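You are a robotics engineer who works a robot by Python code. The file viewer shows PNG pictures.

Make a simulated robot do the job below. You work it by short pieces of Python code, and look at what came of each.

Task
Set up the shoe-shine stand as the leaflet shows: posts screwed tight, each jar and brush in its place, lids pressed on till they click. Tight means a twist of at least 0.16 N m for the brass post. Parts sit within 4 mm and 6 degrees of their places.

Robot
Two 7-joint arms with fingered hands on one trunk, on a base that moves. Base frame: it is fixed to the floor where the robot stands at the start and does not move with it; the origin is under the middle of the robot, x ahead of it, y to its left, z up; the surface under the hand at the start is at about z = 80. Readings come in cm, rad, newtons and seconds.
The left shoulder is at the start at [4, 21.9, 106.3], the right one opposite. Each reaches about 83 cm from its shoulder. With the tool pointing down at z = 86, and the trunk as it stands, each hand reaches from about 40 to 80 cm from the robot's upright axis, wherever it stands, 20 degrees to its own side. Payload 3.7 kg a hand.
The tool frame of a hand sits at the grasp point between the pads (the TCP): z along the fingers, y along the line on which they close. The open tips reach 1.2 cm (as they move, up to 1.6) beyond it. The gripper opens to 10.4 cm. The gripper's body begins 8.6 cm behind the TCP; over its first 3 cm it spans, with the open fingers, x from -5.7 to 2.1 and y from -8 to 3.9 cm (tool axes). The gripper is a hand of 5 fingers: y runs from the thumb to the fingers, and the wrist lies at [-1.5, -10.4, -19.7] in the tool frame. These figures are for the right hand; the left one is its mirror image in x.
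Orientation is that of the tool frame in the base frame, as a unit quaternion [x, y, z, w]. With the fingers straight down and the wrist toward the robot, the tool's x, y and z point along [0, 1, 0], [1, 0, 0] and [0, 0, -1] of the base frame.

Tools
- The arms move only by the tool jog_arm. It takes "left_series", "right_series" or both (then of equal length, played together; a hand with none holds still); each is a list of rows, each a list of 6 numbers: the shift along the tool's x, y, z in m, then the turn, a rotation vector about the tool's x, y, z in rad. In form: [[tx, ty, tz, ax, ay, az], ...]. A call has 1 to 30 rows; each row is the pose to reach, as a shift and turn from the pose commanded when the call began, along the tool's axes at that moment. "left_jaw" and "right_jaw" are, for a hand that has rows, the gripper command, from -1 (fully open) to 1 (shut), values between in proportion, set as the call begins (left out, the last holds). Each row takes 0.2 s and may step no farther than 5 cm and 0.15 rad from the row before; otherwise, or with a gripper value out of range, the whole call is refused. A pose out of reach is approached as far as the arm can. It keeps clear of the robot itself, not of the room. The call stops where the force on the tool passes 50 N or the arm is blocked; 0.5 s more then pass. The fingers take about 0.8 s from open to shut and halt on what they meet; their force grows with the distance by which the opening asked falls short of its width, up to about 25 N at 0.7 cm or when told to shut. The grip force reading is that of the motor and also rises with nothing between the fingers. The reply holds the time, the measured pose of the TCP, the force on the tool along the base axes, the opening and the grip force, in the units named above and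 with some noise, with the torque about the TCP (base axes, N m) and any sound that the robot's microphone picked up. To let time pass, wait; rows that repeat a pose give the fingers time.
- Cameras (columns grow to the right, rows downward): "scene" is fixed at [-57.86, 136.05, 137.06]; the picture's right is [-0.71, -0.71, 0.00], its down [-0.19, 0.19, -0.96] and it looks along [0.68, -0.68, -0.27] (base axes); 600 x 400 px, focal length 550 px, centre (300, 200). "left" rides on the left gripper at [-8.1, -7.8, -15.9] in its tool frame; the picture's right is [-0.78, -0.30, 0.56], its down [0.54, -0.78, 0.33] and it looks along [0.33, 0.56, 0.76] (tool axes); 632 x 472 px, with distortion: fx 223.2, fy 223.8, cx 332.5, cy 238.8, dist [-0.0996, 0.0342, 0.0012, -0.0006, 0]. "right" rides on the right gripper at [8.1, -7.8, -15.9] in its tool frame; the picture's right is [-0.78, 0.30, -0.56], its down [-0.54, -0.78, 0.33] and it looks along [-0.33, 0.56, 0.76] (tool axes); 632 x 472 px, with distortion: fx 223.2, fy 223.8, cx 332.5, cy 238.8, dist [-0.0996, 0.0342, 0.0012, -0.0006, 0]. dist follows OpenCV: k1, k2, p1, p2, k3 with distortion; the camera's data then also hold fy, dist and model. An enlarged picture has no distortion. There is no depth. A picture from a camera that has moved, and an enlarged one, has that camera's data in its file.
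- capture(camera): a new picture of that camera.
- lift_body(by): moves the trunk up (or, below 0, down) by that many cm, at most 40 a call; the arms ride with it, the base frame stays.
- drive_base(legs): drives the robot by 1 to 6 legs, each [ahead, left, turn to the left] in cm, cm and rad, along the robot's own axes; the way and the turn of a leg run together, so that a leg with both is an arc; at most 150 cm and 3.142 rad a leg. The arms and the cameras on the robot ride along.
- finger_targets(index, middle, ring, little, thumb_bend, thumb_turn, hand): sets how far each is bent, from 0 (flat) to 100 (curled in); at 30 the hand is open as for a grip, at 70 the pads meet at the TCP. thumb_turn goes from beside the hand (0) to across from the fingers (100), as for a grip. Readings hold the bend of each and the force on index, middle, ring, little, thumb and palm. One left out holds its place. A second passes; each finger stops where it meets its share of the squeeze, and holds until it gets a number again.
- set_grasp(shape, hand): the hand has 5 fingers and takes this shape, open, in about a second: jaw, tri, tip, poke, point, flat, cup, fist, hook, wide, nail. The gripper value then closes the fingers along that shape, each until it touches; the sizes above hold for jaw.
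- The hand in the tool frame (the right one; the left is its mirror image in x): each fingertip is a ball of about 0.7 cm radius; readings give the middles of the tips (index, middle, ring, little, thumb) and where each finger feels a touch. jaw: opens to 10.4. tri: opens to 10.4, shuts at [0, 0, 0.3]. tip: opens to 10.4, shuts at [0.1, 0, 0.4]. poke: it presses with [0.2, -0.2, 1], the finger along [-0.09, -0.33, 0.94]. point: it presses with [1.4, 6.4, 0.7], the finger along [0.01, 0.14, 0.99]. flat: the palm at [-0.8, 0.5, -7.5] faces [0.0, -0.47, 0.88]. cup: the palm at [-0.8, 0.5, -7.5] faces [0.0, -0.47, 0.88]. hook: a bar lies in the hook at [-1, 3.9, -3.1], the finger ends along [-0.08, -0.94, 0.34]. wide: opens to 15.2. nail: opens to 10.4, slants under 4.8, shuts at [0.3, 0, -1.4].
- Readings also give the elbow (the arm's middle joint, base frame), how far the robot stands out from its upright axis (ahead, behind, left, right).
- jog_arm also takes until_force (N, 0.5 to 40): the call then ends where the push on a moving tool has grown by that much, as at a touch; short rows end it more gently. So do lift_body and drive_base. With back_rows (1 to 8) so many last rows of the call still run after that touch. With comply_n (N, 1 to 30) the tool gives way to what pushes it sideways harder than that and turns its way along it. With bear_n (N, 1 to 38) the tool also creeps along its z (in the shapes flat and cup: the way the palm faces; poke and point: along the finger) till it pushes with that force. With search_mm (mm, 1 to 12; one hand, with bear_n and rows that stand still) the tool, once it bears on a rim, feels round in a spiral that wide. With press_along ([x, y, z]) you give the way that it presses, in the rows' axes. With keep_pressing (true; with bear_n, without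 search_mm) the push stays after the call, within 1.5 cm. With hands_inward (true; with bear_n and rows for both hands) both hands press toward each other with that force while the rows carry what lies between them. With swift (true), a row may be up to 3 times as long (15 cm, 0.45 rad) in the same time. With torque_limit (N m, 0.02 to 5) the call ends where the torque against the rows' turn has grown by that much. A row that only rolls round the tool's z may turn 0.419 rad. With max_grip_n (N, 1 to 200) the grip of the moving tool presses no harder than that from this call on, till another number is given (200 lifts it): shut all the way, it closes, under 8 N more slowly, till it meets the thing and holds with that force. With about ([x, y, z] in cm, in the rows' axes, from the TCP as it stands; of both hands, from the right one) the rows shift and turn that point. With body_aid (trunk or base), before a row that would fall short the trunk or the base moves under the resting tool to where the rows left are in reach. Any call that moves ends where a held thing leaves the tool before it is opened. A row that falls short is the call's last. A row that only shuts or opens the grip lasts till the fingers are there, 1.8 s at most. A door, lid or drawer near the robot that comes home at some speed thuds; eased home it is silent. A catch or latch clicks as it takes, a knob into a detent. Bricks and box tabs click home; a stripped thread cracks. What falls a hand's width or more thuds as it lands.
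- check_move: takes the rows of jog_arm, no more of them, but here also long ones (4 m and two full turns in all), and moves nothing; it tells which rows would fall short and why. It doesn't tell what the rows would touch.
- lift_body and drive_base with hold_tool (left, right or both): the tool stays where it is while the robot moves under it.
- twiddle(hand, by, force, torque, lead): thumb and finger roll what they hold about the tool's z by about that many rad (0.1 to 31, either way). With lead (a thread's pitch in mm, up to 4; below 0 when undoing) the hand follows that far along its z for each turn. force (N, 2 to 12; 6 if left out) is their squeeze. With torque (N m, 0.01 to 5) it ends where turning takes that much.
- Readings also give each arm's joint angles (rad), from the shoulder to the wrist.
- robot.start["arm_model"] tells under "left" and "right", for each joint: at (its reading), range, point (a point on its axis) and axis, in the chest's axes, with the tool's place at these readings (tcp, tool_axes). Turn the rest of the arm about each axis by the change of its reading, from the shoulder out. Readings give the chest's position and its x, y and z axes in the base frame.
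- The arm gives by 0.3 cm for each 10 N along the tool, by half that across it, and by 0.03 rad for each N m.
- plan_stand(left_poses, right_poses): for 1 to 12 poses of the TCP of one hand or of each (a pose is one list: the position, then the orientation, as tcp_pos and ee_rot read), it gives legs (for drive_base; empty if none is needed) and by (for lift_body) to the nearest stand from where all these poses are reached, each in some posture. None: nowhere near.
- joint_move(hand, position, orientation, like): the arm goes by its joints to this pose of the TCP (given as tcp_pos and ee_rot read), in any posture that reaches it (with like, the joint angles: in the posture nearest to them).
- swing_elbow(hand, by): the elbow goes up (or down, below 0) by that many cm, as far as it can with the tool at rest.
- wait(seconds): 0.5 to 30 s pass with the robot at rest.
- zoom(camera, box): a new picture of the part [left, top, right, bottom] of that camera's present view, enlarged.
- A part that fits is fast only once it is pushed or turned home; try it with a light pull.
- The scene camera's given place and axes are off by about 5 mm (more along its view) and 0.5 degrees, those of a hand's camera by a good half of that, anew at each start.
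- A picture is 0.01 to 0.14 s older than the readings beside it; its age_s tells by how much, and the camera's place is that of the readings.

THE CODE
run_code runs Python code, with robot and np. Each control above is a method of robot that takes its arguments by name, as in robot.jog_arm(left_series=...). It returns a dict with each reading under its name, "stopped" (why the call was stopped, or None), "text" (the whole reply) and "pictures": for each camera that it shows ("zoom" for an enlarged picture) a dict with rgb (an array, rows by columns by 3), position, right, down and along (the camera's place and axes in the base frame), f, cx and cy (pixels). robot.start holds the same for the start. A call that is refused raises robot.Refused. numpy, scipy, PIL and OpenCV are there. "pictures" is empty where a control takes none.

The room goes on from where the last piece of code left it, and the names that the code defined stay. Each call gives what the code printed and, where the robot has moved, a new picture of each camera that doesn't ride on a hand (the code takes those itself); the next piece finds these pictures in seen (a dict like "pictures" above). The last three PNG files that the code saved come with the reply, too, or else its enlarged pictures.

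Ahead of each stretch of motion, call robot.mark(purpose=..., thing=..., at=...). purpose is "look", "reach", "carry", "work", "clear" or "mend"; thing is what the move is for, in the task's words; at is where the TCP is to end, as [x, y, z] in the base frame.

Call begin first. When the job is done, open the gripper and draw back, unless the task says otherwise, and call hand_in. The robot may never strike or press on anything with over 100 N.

Request:
begin()

```text
The code runs in /workdir/runs/start0.
clock: 0.0
left_tcp_pos: [41.51, 32.18, 111.85]
left_ee_rot: [0.706, 0.708, 0.0, 0.0]
left_contact_force: [-0.2, 0.0, -0.4]
left_wrist_torque: [0.01, -0.01, 0.01]
left_finger_gap: 10.35
left_grip_force: 0.2
left_shape: jaw
left_bend: [30.0, 30.0, 30.0, 30.0, 30.0, 97.0]
left_finger forces: [0.0, 0.0, 0.0, 0.0, 0.0, 0.1]
left_fingertips: [[-0.6, 5.7, 0.32], [1.09, 5.92, 0.39], [2.88, 6.04, 0.03], [4.19, 5.7, -1.89], [0.01, -5.92, 0.27]]
left_joint angles: [-0.038, 2.143, 0.557, 1.902, 1.929, -1.246, 0.614]
left_elbow: [6.28, 47.95, 124.01]
right_tcp_pos: [58.26, -6.44, 109.38]
right_ee_rot: [0.707, 0.707, -0.001, -0.001]
right_contact_force: [0.5, -0.2, -0.3]
right_wrist_torque: [0.0, 0.0, 0.05]
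right_finger_gap: 10.35
right_grip_force: 0.1
right_shape: jaw
right_bend: [30.0, 30.0, 30.0, 30.0, 30.0, 97.0]
right_finger forces: [0.0, 0.0, 0.0, 0.0, 0.0, 0.0]
right_fingertips: [[0.7, 5.79, 0.31], [-1.12, 5.89, 0.4], [-2.78, 5.91, 0.03], [-4.38, 5.67, -1.91], [-0.02, -5.85, 0.17]]
right_joint angles: [1.796, 0.283, -1.126, 1.288, -2.053, 1.738, -2.271]
right_elbow: [34.0, -29.02, 114.18]
trunk travel left (down, up): [-30.0, 17.1]
robot x, y, heading: [0.07, 0.62, -0.001]
stands out: [65.8, 39.8, 56.1, 36.7]
chest position: [0.17, 0.21, 106.35]
chest axes: [[1.0, 0.0, -0.0014], [0.0, 1.0, -0.0013], [0.0014, 0.0013, 1.0]]
at 0 s; pictures: scene
```

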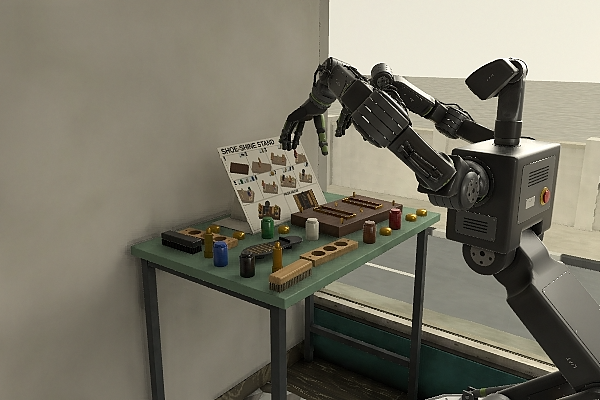

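```python
from PIL import Image
import cv2, os
print(os.getcwd())
def save(p,name):
    Image.fromarray(np.asarray(p['rgb']).astype(np.uint8)).save(name)
z1=robot.zoom(camera='scene',box=[210,130,330,240])['pictures']['zoom']
print({k:(v if k!='rgb' else v.shape) for k,v in z1.items()})
save(z1,'z1.png')
L0=robot.capture(camera='left')['pictures']['left'];R0=robot.capture(camera='right')['pictures']['right']
save(L0,'L0.png');save(R0,'R0.png')
print({k:(v if k!='rgb' else v.shape) for k,v in L0.items()})
print({k:(v if k!='rgb' else v.shape) for k,v in R0.items()})
print(robot.start.keys()); print(robot.start['arm_model'])
```

```text
/workdir/runs/start0
{'position': array([-57.86, 136.05, 137.06]), 'right': array([-0.7066, -0.7076,  0.    ]), 'down': array([-0.1906,  0.1903, -0.963 ]), 'along': array([ 0.6815, -0.6805, -0.2693]), 'f': 1998.2, 'cx': 409.1, 'cy': 254.5, 'age_s': 0.093, 'rgb': (400, 600, 3)}
{'position': array([ 33.63,  24.06, 127.86]), 'right': array([-0.2948, -0.7772, -0.5559]), 'down': array([-0.778 ,  0.5329, -0.3327]), 'along': array([ 0.5548,  0.3344, -0.7618]), 'f': 223.2, 'cx': 332.5, 'cy': 238.8, 'fy': 223.8, 'dist': array([-0.0996,  0.0342,  0.0012, -0.0006,  0.    ]), 'model': 'radial', 'age_s': 0.086, 'rgb': (472, 632, 3)}
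{'position': array([ 50.35,   1.88, 125.41]), 'right': array([ 0.297 , -0.7762,  0.5562]), 'down': array([-0.7772, -0.5348, -0.3314]), 'along': array([ 0.5546, -0.3339, -0.7621]), 'f': 223.2, 'cx': 332.5, 'cy': 238.8, 'fy': 223.8, 'dist': array([-0.0996,  0.0342,  0.0012, -0.0006,  0.    ]), 'model': 'radial', 'age_s': 0.102, 'rgb': (472, 632, 3)}
dict_keys(['stopped', 'text', 'clock', 'left_tcp_pos', 'left_ee_rot', 'left_contact_force', 'left_wrist_torque', 'left_finger_gap', 'left_grip_force', 'left_shape', 'left_bend', 'left_finger forces', 'left_fingertips', 'left_joint angles', 'left_elbow', 'right_tcp_pos', 'right_ee_rot', 'right_contact_force', 'right_wrist_torque', 'right_finger_gap', 'right_grip_force', 'right_shape', 'right_bend', 'right_finger forces', 'right_fingertips', 'right_joint angles', 'right_elbow', 'trunk travel left (down, up)', 'robot x, y, heading', 'stands out', 'chest position', 'chest axes', 'pictures', 'arm_model'])
{'left': {'at': [-0.0391, 2.14257, 0.55676, 1.90311, 1.92894, -1.24582, 0.61366], 'range': [[-1.15192, 2.96706], [-0.40143, 2.56563], [-2.56563, 2.56563], [0.03491, 2.51327], [-2.86234, 2.86234], [-2.00713, 2.00713], [-3.00197, 3.00197]], 'point': [[3.85, 14.92, 0.08], [3.85, 21.78, 0.09], [4.04, 29.77, 5.25], [6.22, 47.86, 18.1], [14.43, 44.15, 21.39], [30.58, 33.3, 25.61], [33.9, 33.31, 21.23]], 'axis': [[0.0, -1.0, -0.0013], [0.9993, 0.0001, -0.0376], [-0.0204, -0.8402, -0.5419], [0.5012, 0.4604, -0.7327], [-0.8111, 0.545, -0.2124], [-0.4581, -0.8177, -0.3487], [-0.6036, -0.0019, 0.7973]], 'slides': [False, False, False, False, False, False, False], 'tcp': [41.07, 31.84, 5.91], 'tool_axes': [[-0.0014, 1.0, 0.0013], [1.0, 0.0014, 0.0022], [0.0022, 0.0013, -1.0]]}, 'right': {'at': [1.79507, 0.28309, -1.12661, 1.28753, -2.05286, 1.73905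, -2.27015], 'range': [[-1.15192, 2.96706], [-0.40143, 2.56563], [-2.56563, 2.56563], [0.03491, 2.51327], [-2.86234, 2.86234], [-2.00713, 2.00713], [-3.00197, 3.00197]], 'point': [[3.85, -15.2, 0.04], [3.85, -22.05, 0.04], [12.75, -24.71, 2.08], [33.83, -29.19, 7.79], [39.34, -23.15, 12.79], [47.41, -8.15, 23.09], [50.73, -8.14, 18.7]], 'axis': [[0.0, -1.0, -0.0013], [0.2238, 0.0013, -0.9746], [0.9358, -0.2797, 0.2146], [-0.3191, -0.4137, 0.8526], [0.4053, 0.7537, 0.5174], [-0.611, 0.6443, -0.4599], [0.6025, 0.0017, -0.7981]], 'slides': [False, False, False, False, False, False, False], 'tcp': [57.87, -6.61, 3.38], 'tool_axes': [[-0.0003, 1.0, 0.0019], [1.0, 0.0003, 0.0008], [0.0008, 0.0019, -1.0]]}}
at 0 s; pictures: z1.png, L0.png, R0.png
```

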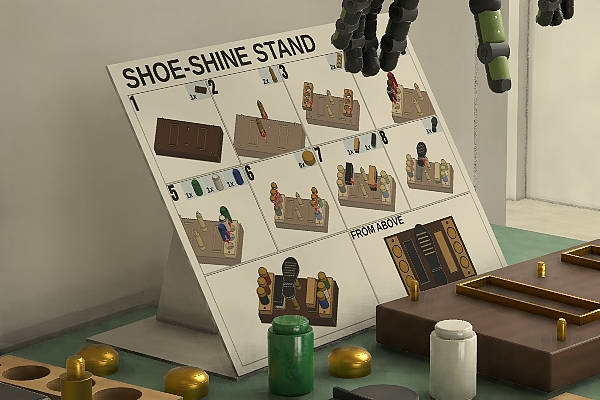

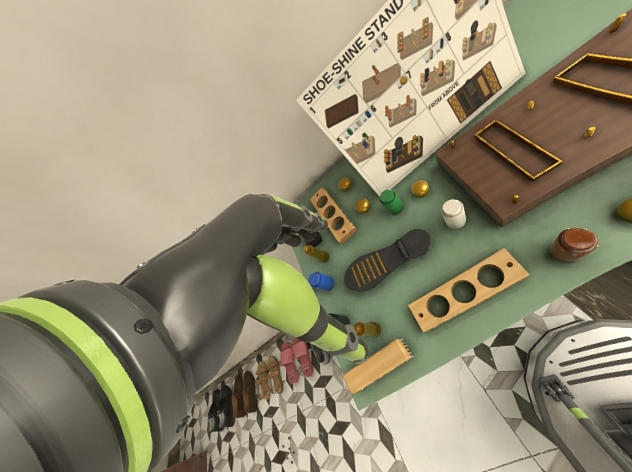

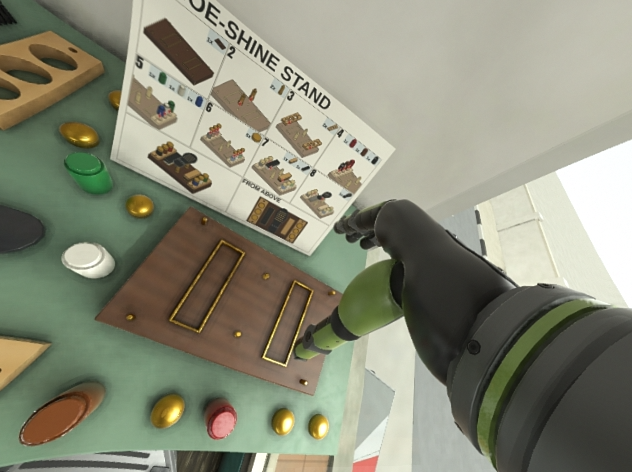

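```python
Z={}
def zoom(cam,box,name):
    p=robot.zoom(camera=cam,box=box)['pictures']['zoom']; Z[name]=p; save(p,name+'.png'); return p
zoom('right',[110,0,260,112],'a'); zoom('right',[200,50,400,200],'b'); zoom('right',[100,60,250,200],'c')
print(Z['a']['rgb'].shape)
```

```text
(472, 632, 3)
at 0 s; pictures: a.png, b.png, c.png
```

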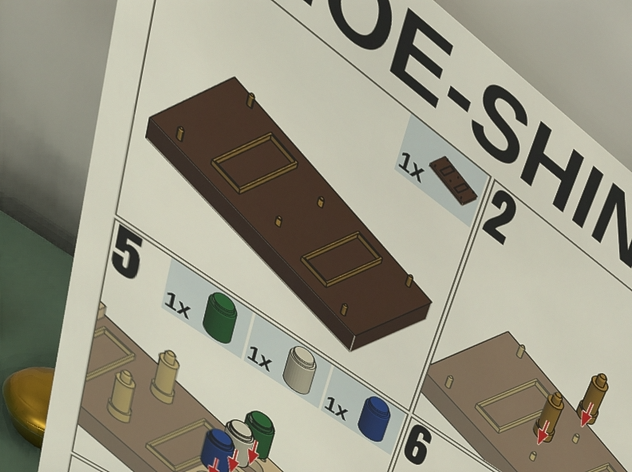

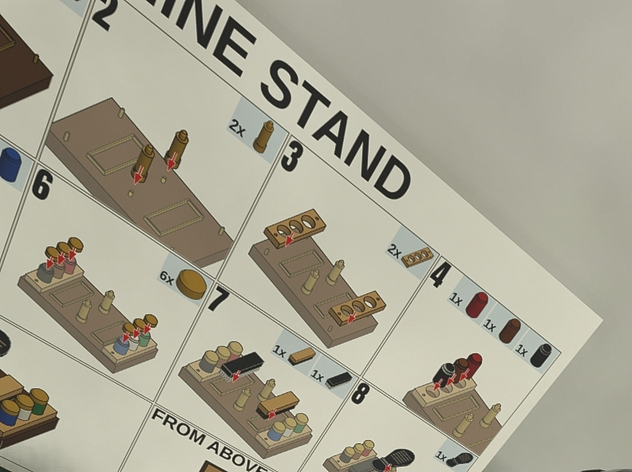

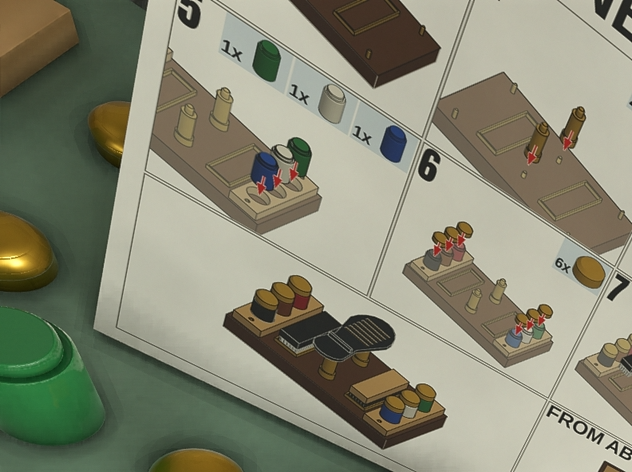

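```python
def proj(p,X):
    X=np.asarray(X,float); d=X-p['position']
    x=d@p['right']; y=d@p['down']; z=d@p['along']
    x=x/z;y=y/z
    if 'dist' in p:
        k1,k2,p1,p2,k3=p['dist']; r2=x*x+y*y
        rad=1+k1*r2+k2*r2*r2+k3*r2**3
        x,y=x*rad+2*p1*x*y+p2*(r2+2*x*x), y*rad+p1*(r2+2*y*y)+2*p2*x*y
    return np.stack([p['f']*x+p['cx'],p.get('fy',p['f'])*y+p['cy']],-1)
def ray(p,uv):
    uv=np.asarray(uv,float)
    x=(uv[...,0]-p['cx'])/p['f']; y=(uv[...,1]-p['cy'])/p.get('fy',p['f'])
    if 'dist' in p:
        k1,k2,p1,p2,k3=p['dist']; x0,y0=x,y
        for i in range(40):
            r2=x*x+y*y; rad=1+k1*r2+k2*r2*r2+k3*r2**3
            x,y=(x0-2*p1*x*y-p2*(r2+2*x*x))/rad,(y0-p1*(r2+2*y*y)-2*p2*x*y)/rad
    d=x[...,None]*p['right']+y[...,None]*p['down']+p['along']
    return d/np.linalg.norm(d,axis=-1,keepdims=True)
def hit(p,uv,z):
    d=ray(p,uv); t=(z-p['position'][2])/d[...,2]
    return p['position']+t[...,None]*d
def tri(obs):
    A=np.zeros((3,3));b=np.zeros(3)
    for p,uv in obs:
        d=ray(p,uv);M=np.eye(3)-np.outer(d,d);A+=M;b+=M@p['position']
    X=np.linalg.solve(A,b)
    return X,[round(float(np.linalg.norm(np.cross(X-p['position'],ray(p,uv)))),2) for p,uv in obs]
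np.set_printoptions(precision=2,suppress=True,linewidth=150)
S0=robot.capture(camera='scene')['pictures']['scene']
print(tri([(L0,(296,98)),(z1,(106,66))]))
print(tri([(L0,(379,196)),(z1,(238,376)),(R0,(111,160))]))
print(tri([(L0,(525,72)),(R0,(309,256))]))
print(tri([(L0,(503,224)),(R0,(96,319)),(z1,(551,358))]))
print(tri([(L0,(437,153)),(R0,(193,207)),(z1,(377,304))]))
```

```text
(array([ 87.72,  29.64, 105.45]), [0.6, 0.6])
(array([71.17, 28.29, 79.21]), [0.71, 0.26, 0.72])
(array([ 74.05, -12.85,  82.54]), [0.25, 0.25])
(array([48.27, 11.77, 82.24]), [0.51, 0.27, 0.76])
(array([69.96, 11.77, 82.41]), [0.58, 0.48, 0.62])
at 0 s; pictures: none, as the robot has not moved
```

```python
def rect(cam,P,O,U,V,w,h,res,tile=100,name=None):
    # P: full picture of that camera; plane patch O+u*U+v*V ; res px/cm
    uu,vv=np.meshgrid(np.arange(int(w*res))/res,np.arange(int(h*res))/res)
    X=np.asarray(O,float)+uu[...,None]*np.asarray(U,float)+vv[...,None]*np.asarray(V,float)
    px=proj(P,X); H,W=P['rgb'].shape[:2]
    d=X-P['position']; zz=d@P['along']; r=np.hypot(d@P['right'],d@P['down'])/np.maximum(zz,1e-6)
    ok=(px[...,0]>=0)&(px[...,0]<W)&(px[...,1]>=0)&(px[...,1]<H)&(zz>0)&(r<2.2)
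    out=np.zeros(X.shape[:2]+(3,),np.uint8)
    tw=tile; th=tile*H/W
    if not ok.any(): return out
    x0,y0=px[ok].min(0); x1,y1=px[ok].max(0)
    sw,sh=tw*0.8,th*0.8
    nx=int(np.ceil((x1-x0)/sw)); ny=int(np.ceil((y1-y0)/sh))
    for i in range(nx):
        for j in range(ny):
            m=ok&(px[...,0]>=x0+i*sw)&(px[...,0]<=x0+(i+1)*sw)&(px[...,1]>=y0+j*sh)&(px[...,1]<=y0+(j+1)*sh)
            if not m.any(): continue
            l=np.clip(x0+i*sw-0.1*tw,0,W-tw); t=np.clip(y0+j*sh-0.1*th,0,H-th)
            z=robot.zoom(camera=cam,box=[float(l),float(t),float(l+tw),float(t+th)])['pictures']['zoom']
            q=proj(z,X).astype(np.float32)
            im=cv2.remap(np.asarray(z['rgb']),q[...,0]-0.0,q[...,1]-0.0,cv2.INTER_LINEAR)
            out[m]=im[m]
    if name: Image.fromarray(out).save(name)
    return out
print({k:(v if k!='rgb' else v.shape) for k,v in Z['a'].items()})
A=np.array([87.7,29.6,105.4]);B=np.array([71.2,28.3,79.2]);C=np.array([74.05,-12.85,82.5])
V=(B-A)/np.linalg.norm(B-A); U=np.array([0.02,-1,0]);U=U-V*(U@V);U/=np.linalg.norm(U)
im=rect('right',R0,A-2*U-2*V,U,V,46,35,36,name='leaf.png')
```

```text
{'position': array([ 50.35,   1.88, 125.41]), 'right': array([ 0.3 , -0.78,  0.56]), 'down': array([-0.78, -0.53, -0.33]), 'along': array([ 0.55, -0.33, -0.76]), 'f': 836.5, 'cx': 906.2, 'cy': 966.2, 'age_s': 0.102, 'rgb': (472, 632, 3)}
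at 0 s; pictures: leaf.png
```

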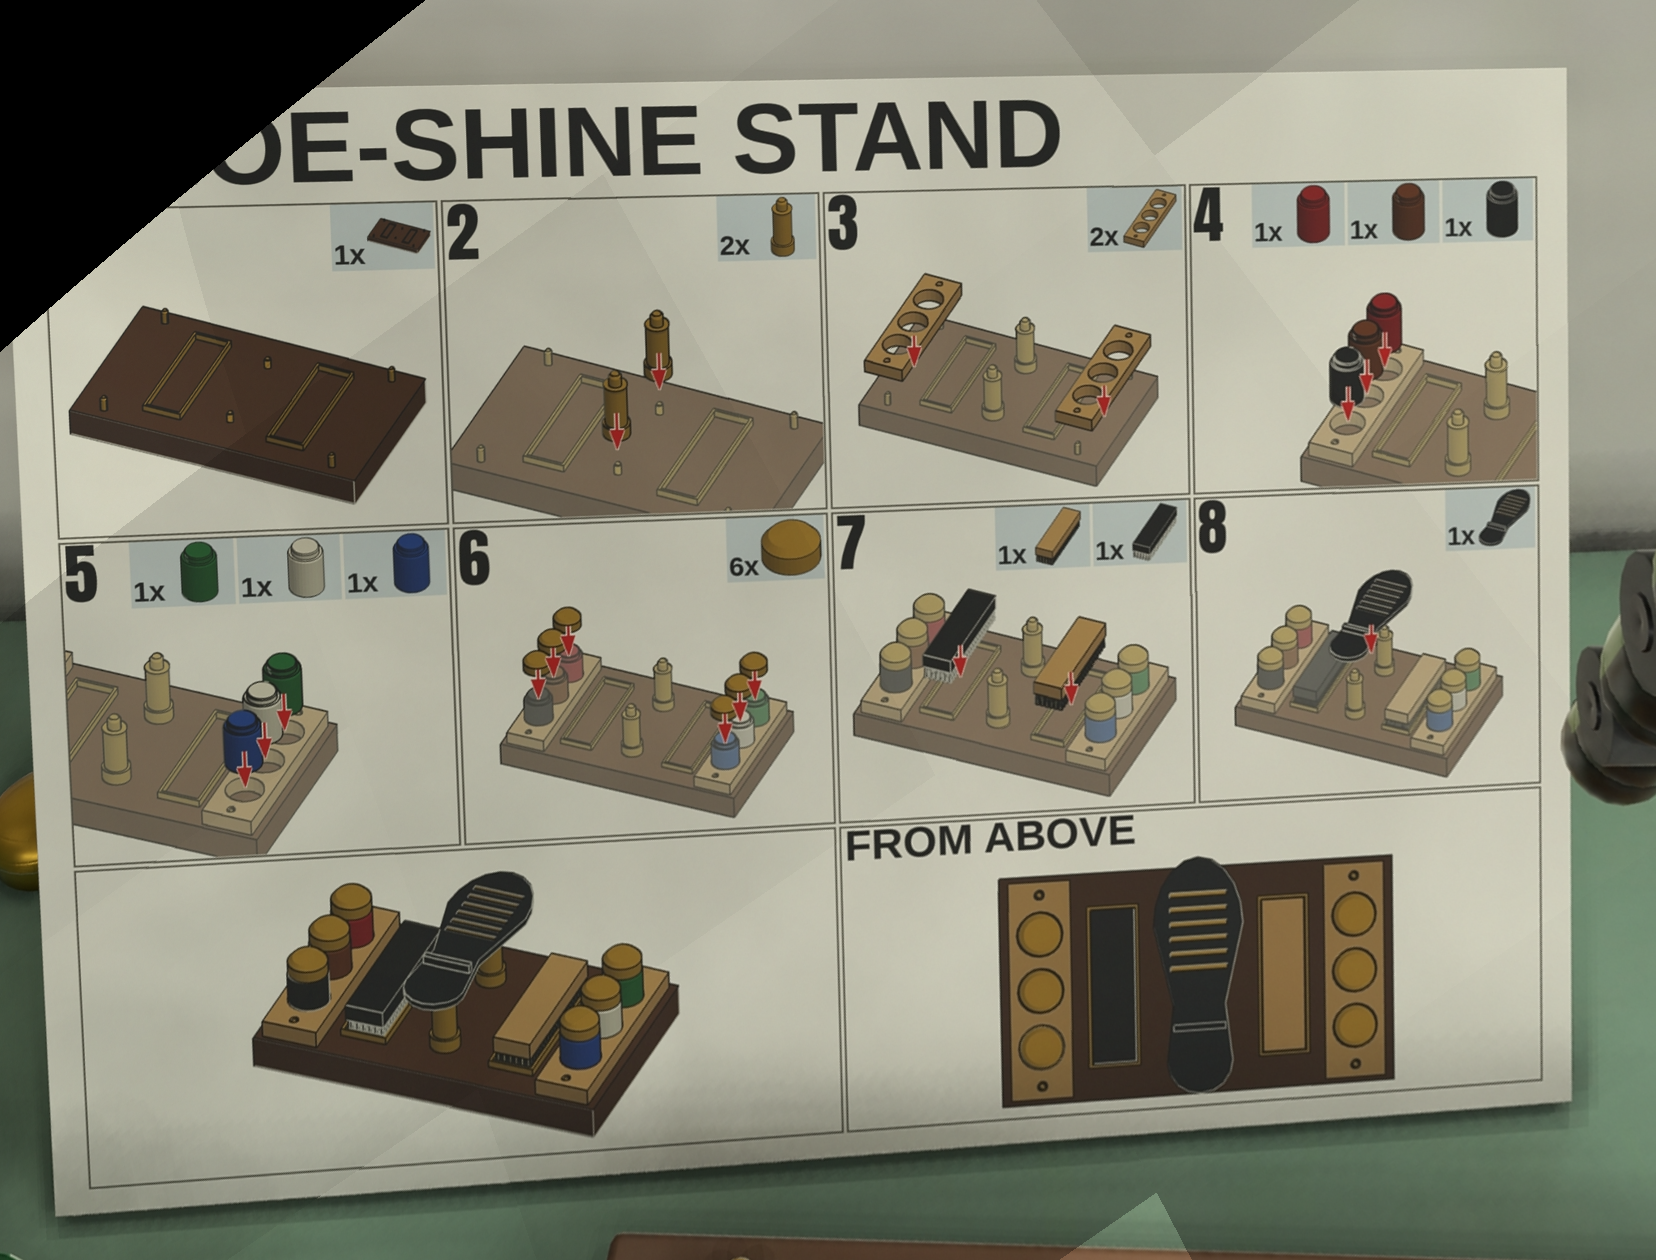

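```python
def top(cam,P,z,x1,y1,w,h,res,name,tile=110,grid=5):
    # image up = +x, image right = -y ; top-left corner (x1,y1)
    im=rect(cam,P,[x1,y1,z],[0,-1,0],[-1,0,0],w,h,res,tile).copy()
    if grid:
        for y in np.arange(np.floor(y1/grid)*grid,y1-w,-grid):
            u=int(round((y1-y)*res)); cv2.line(im,(u,0),(u,12),(255,255,0),1); cv2.putText(im,'%g'%y,(u+2,22),0,0.45,(255,255,0),1)
            for x in np.arange(np.floor(x1/grid)*grid,x1-h,-grid):
                v=int(round((x1-x)*res)); cv2.drawMarker(im,(u,v),(0,255,255),0,7,1)
        for x in np.arange(np.floor(x1/grid)*grid,x1-h,-grid):
            v=int(round((x1-x)*res)); cv2.line(im,(0,v),(12,v),(255,255,0),1); cv2.putText(im,'%g'%x,(14,v+5),0,0.45,(255,255,0),1)
    if name: Image.fromarray(im).save(name)
    return im
top('left',L0,79.5,95,72,105,65,16,'tl.png');top('right',R0,79.5,95,62,105,65,16,'tr.png')
im=zoom('scene',[130,190,300,303],'s1')
```

```text
at 0 s; pictures: tl.png, tr.png, s1.png
```

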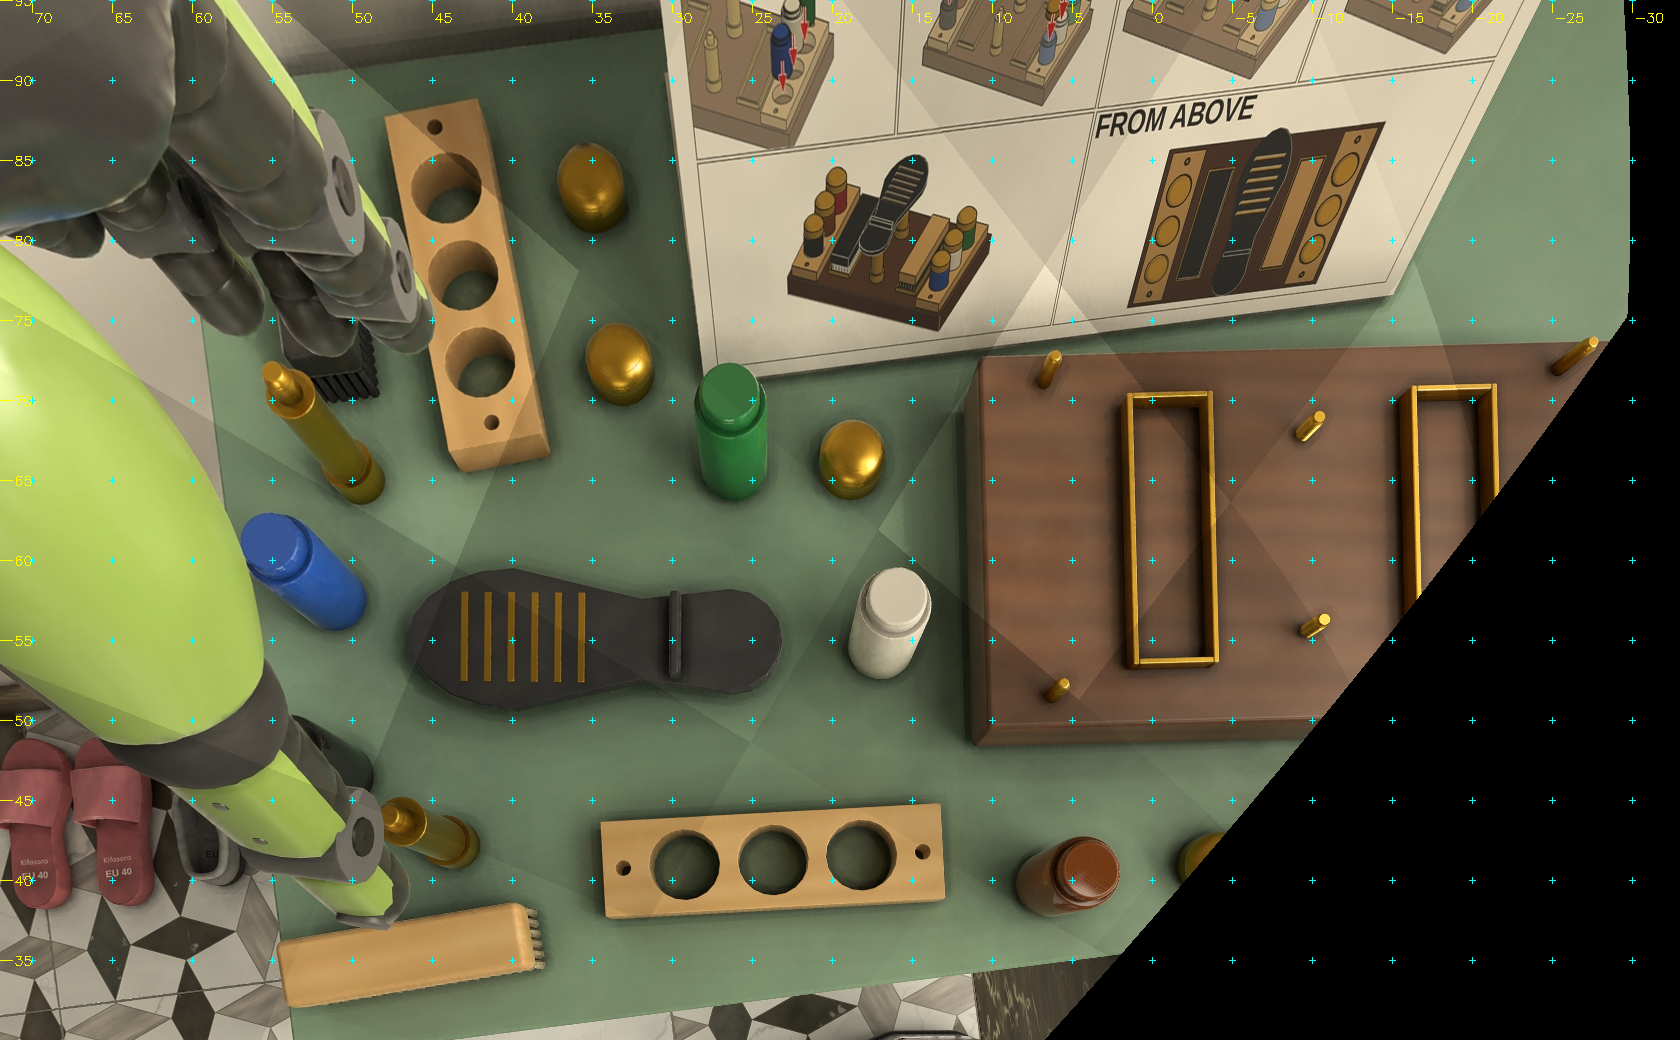

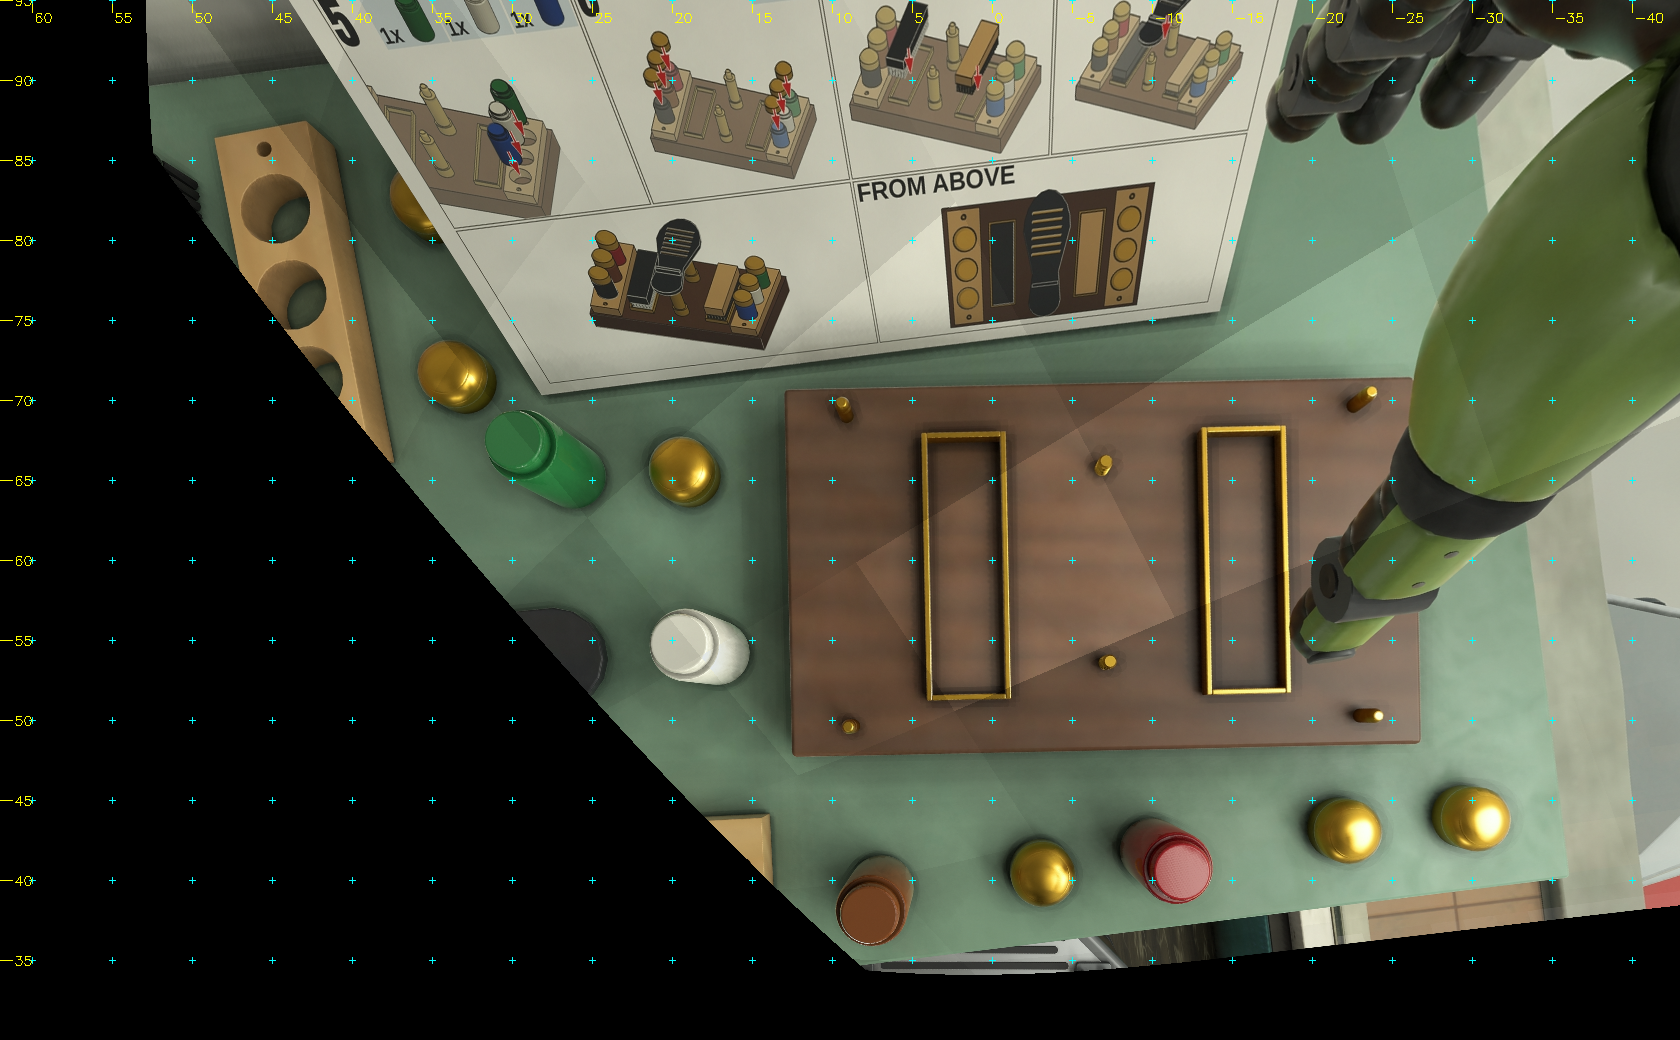

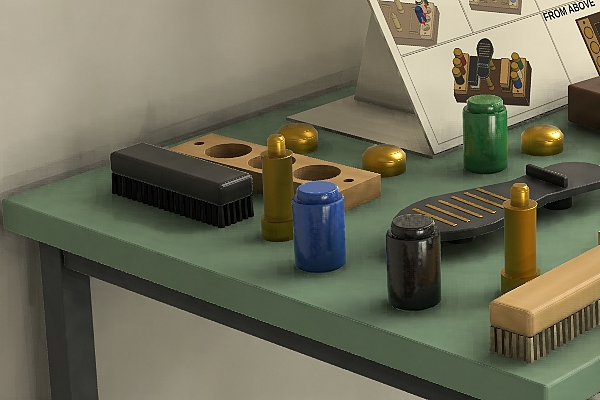

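```python
def big(p,name,s=2):
    Image.fromarray(np.asarray(p['rgb'])).resize((p['rgb'].shape[1]*s,p['rgb'].shape[0]*s),Image.LANCZOS).save(name)
for n,b in dict(sa=[155,210,255,277],sb=[230,228,330,295],sc=[285,185,385,252]).items():
    Z[n]=robot.zoom(camera='scene',box=b)['pictures']['zoom']; big(Z[n],n+'.png')
Z['sd']=robot.zoom(camera='scene',box=[340,185,440,252])['pictures']['zoom']
Z['se']=robot.zoom(camera='scene',box=[225,195,325,262])['pictures']['zoom']
```

```text
at 0 s; pictures: sa.png, sb.png, sc.png
```

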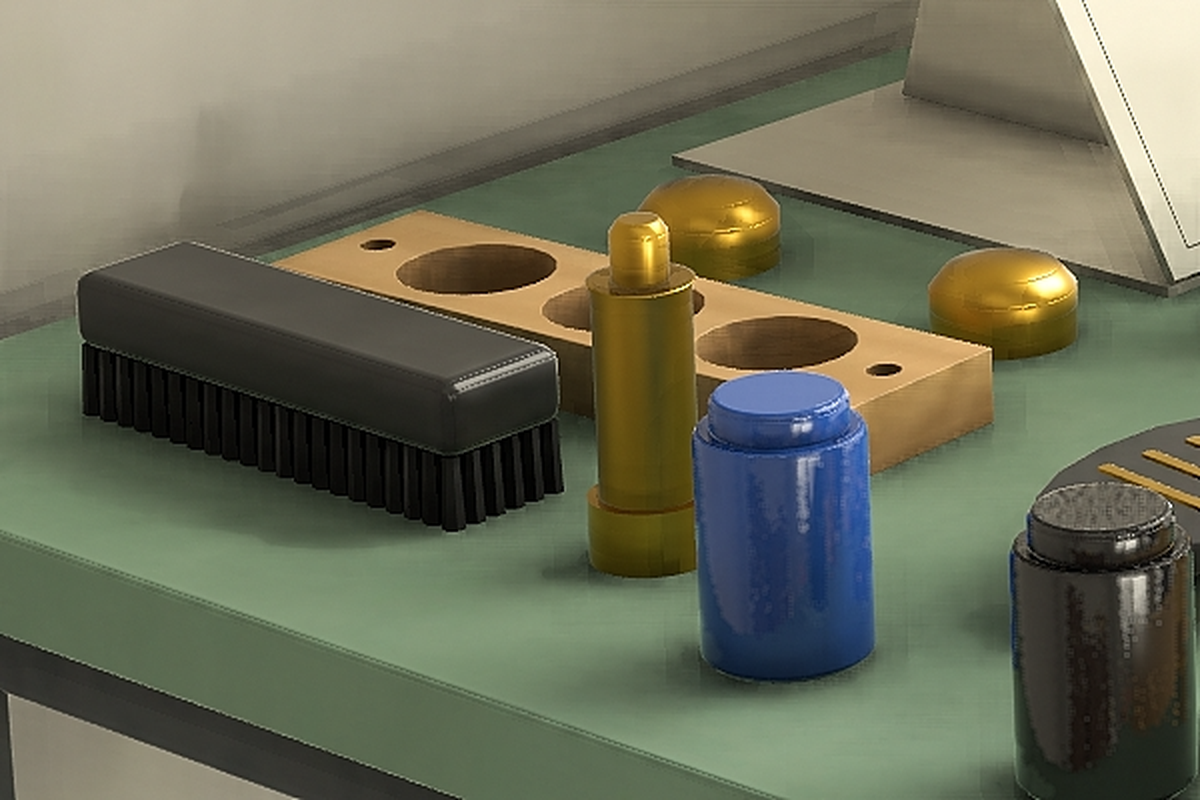

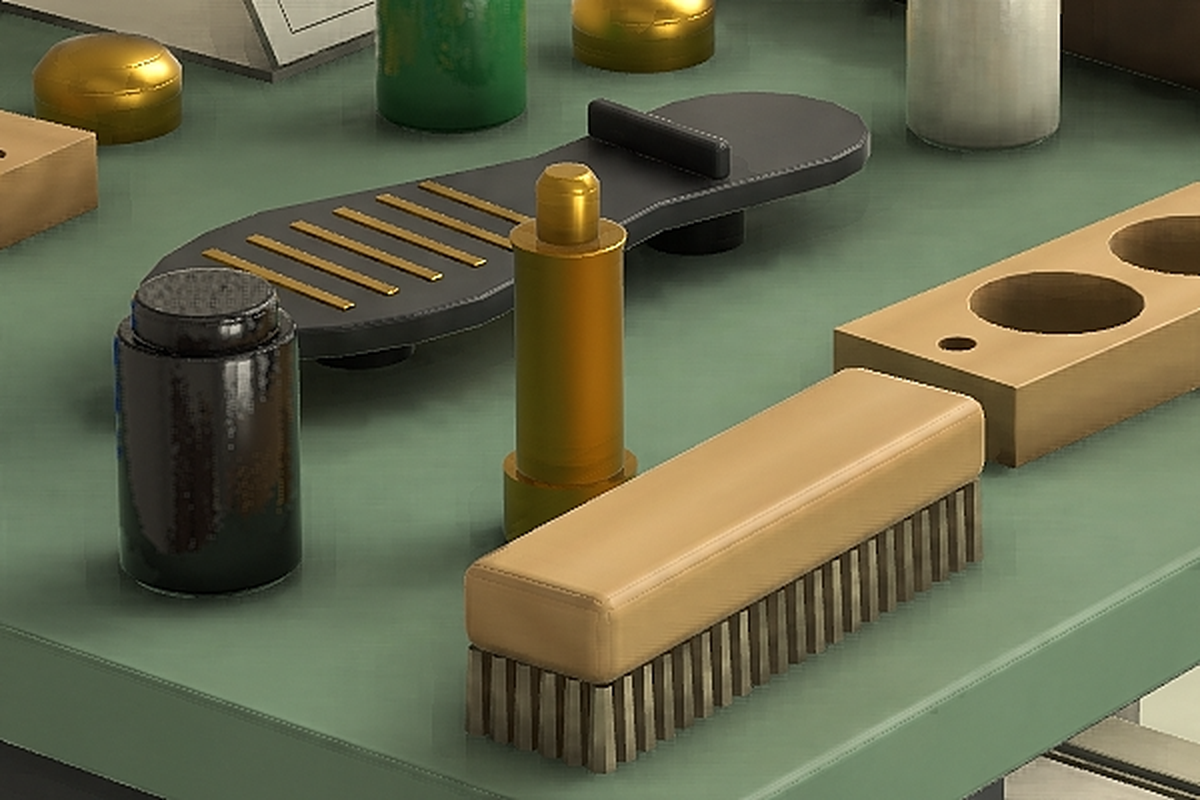

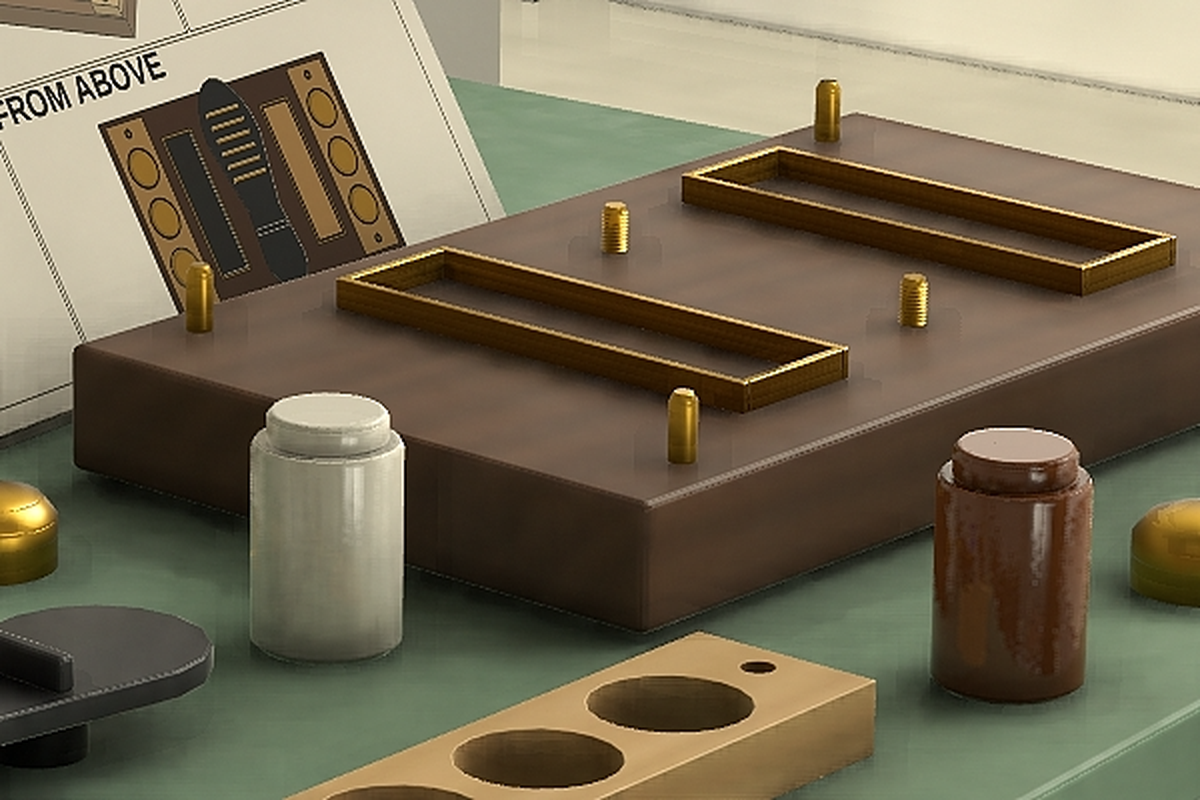

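```python
big(Z['sd'],'sd.png');big(Z['se'],'se.png')
im=rect('right',R0,A+6*U*0+17*V+0*U,U,V,44,15,40,tile=60,name='leaf2.png')
```

```text
at 0 s; pictures: sd.png, se.png, leaf2.png
```

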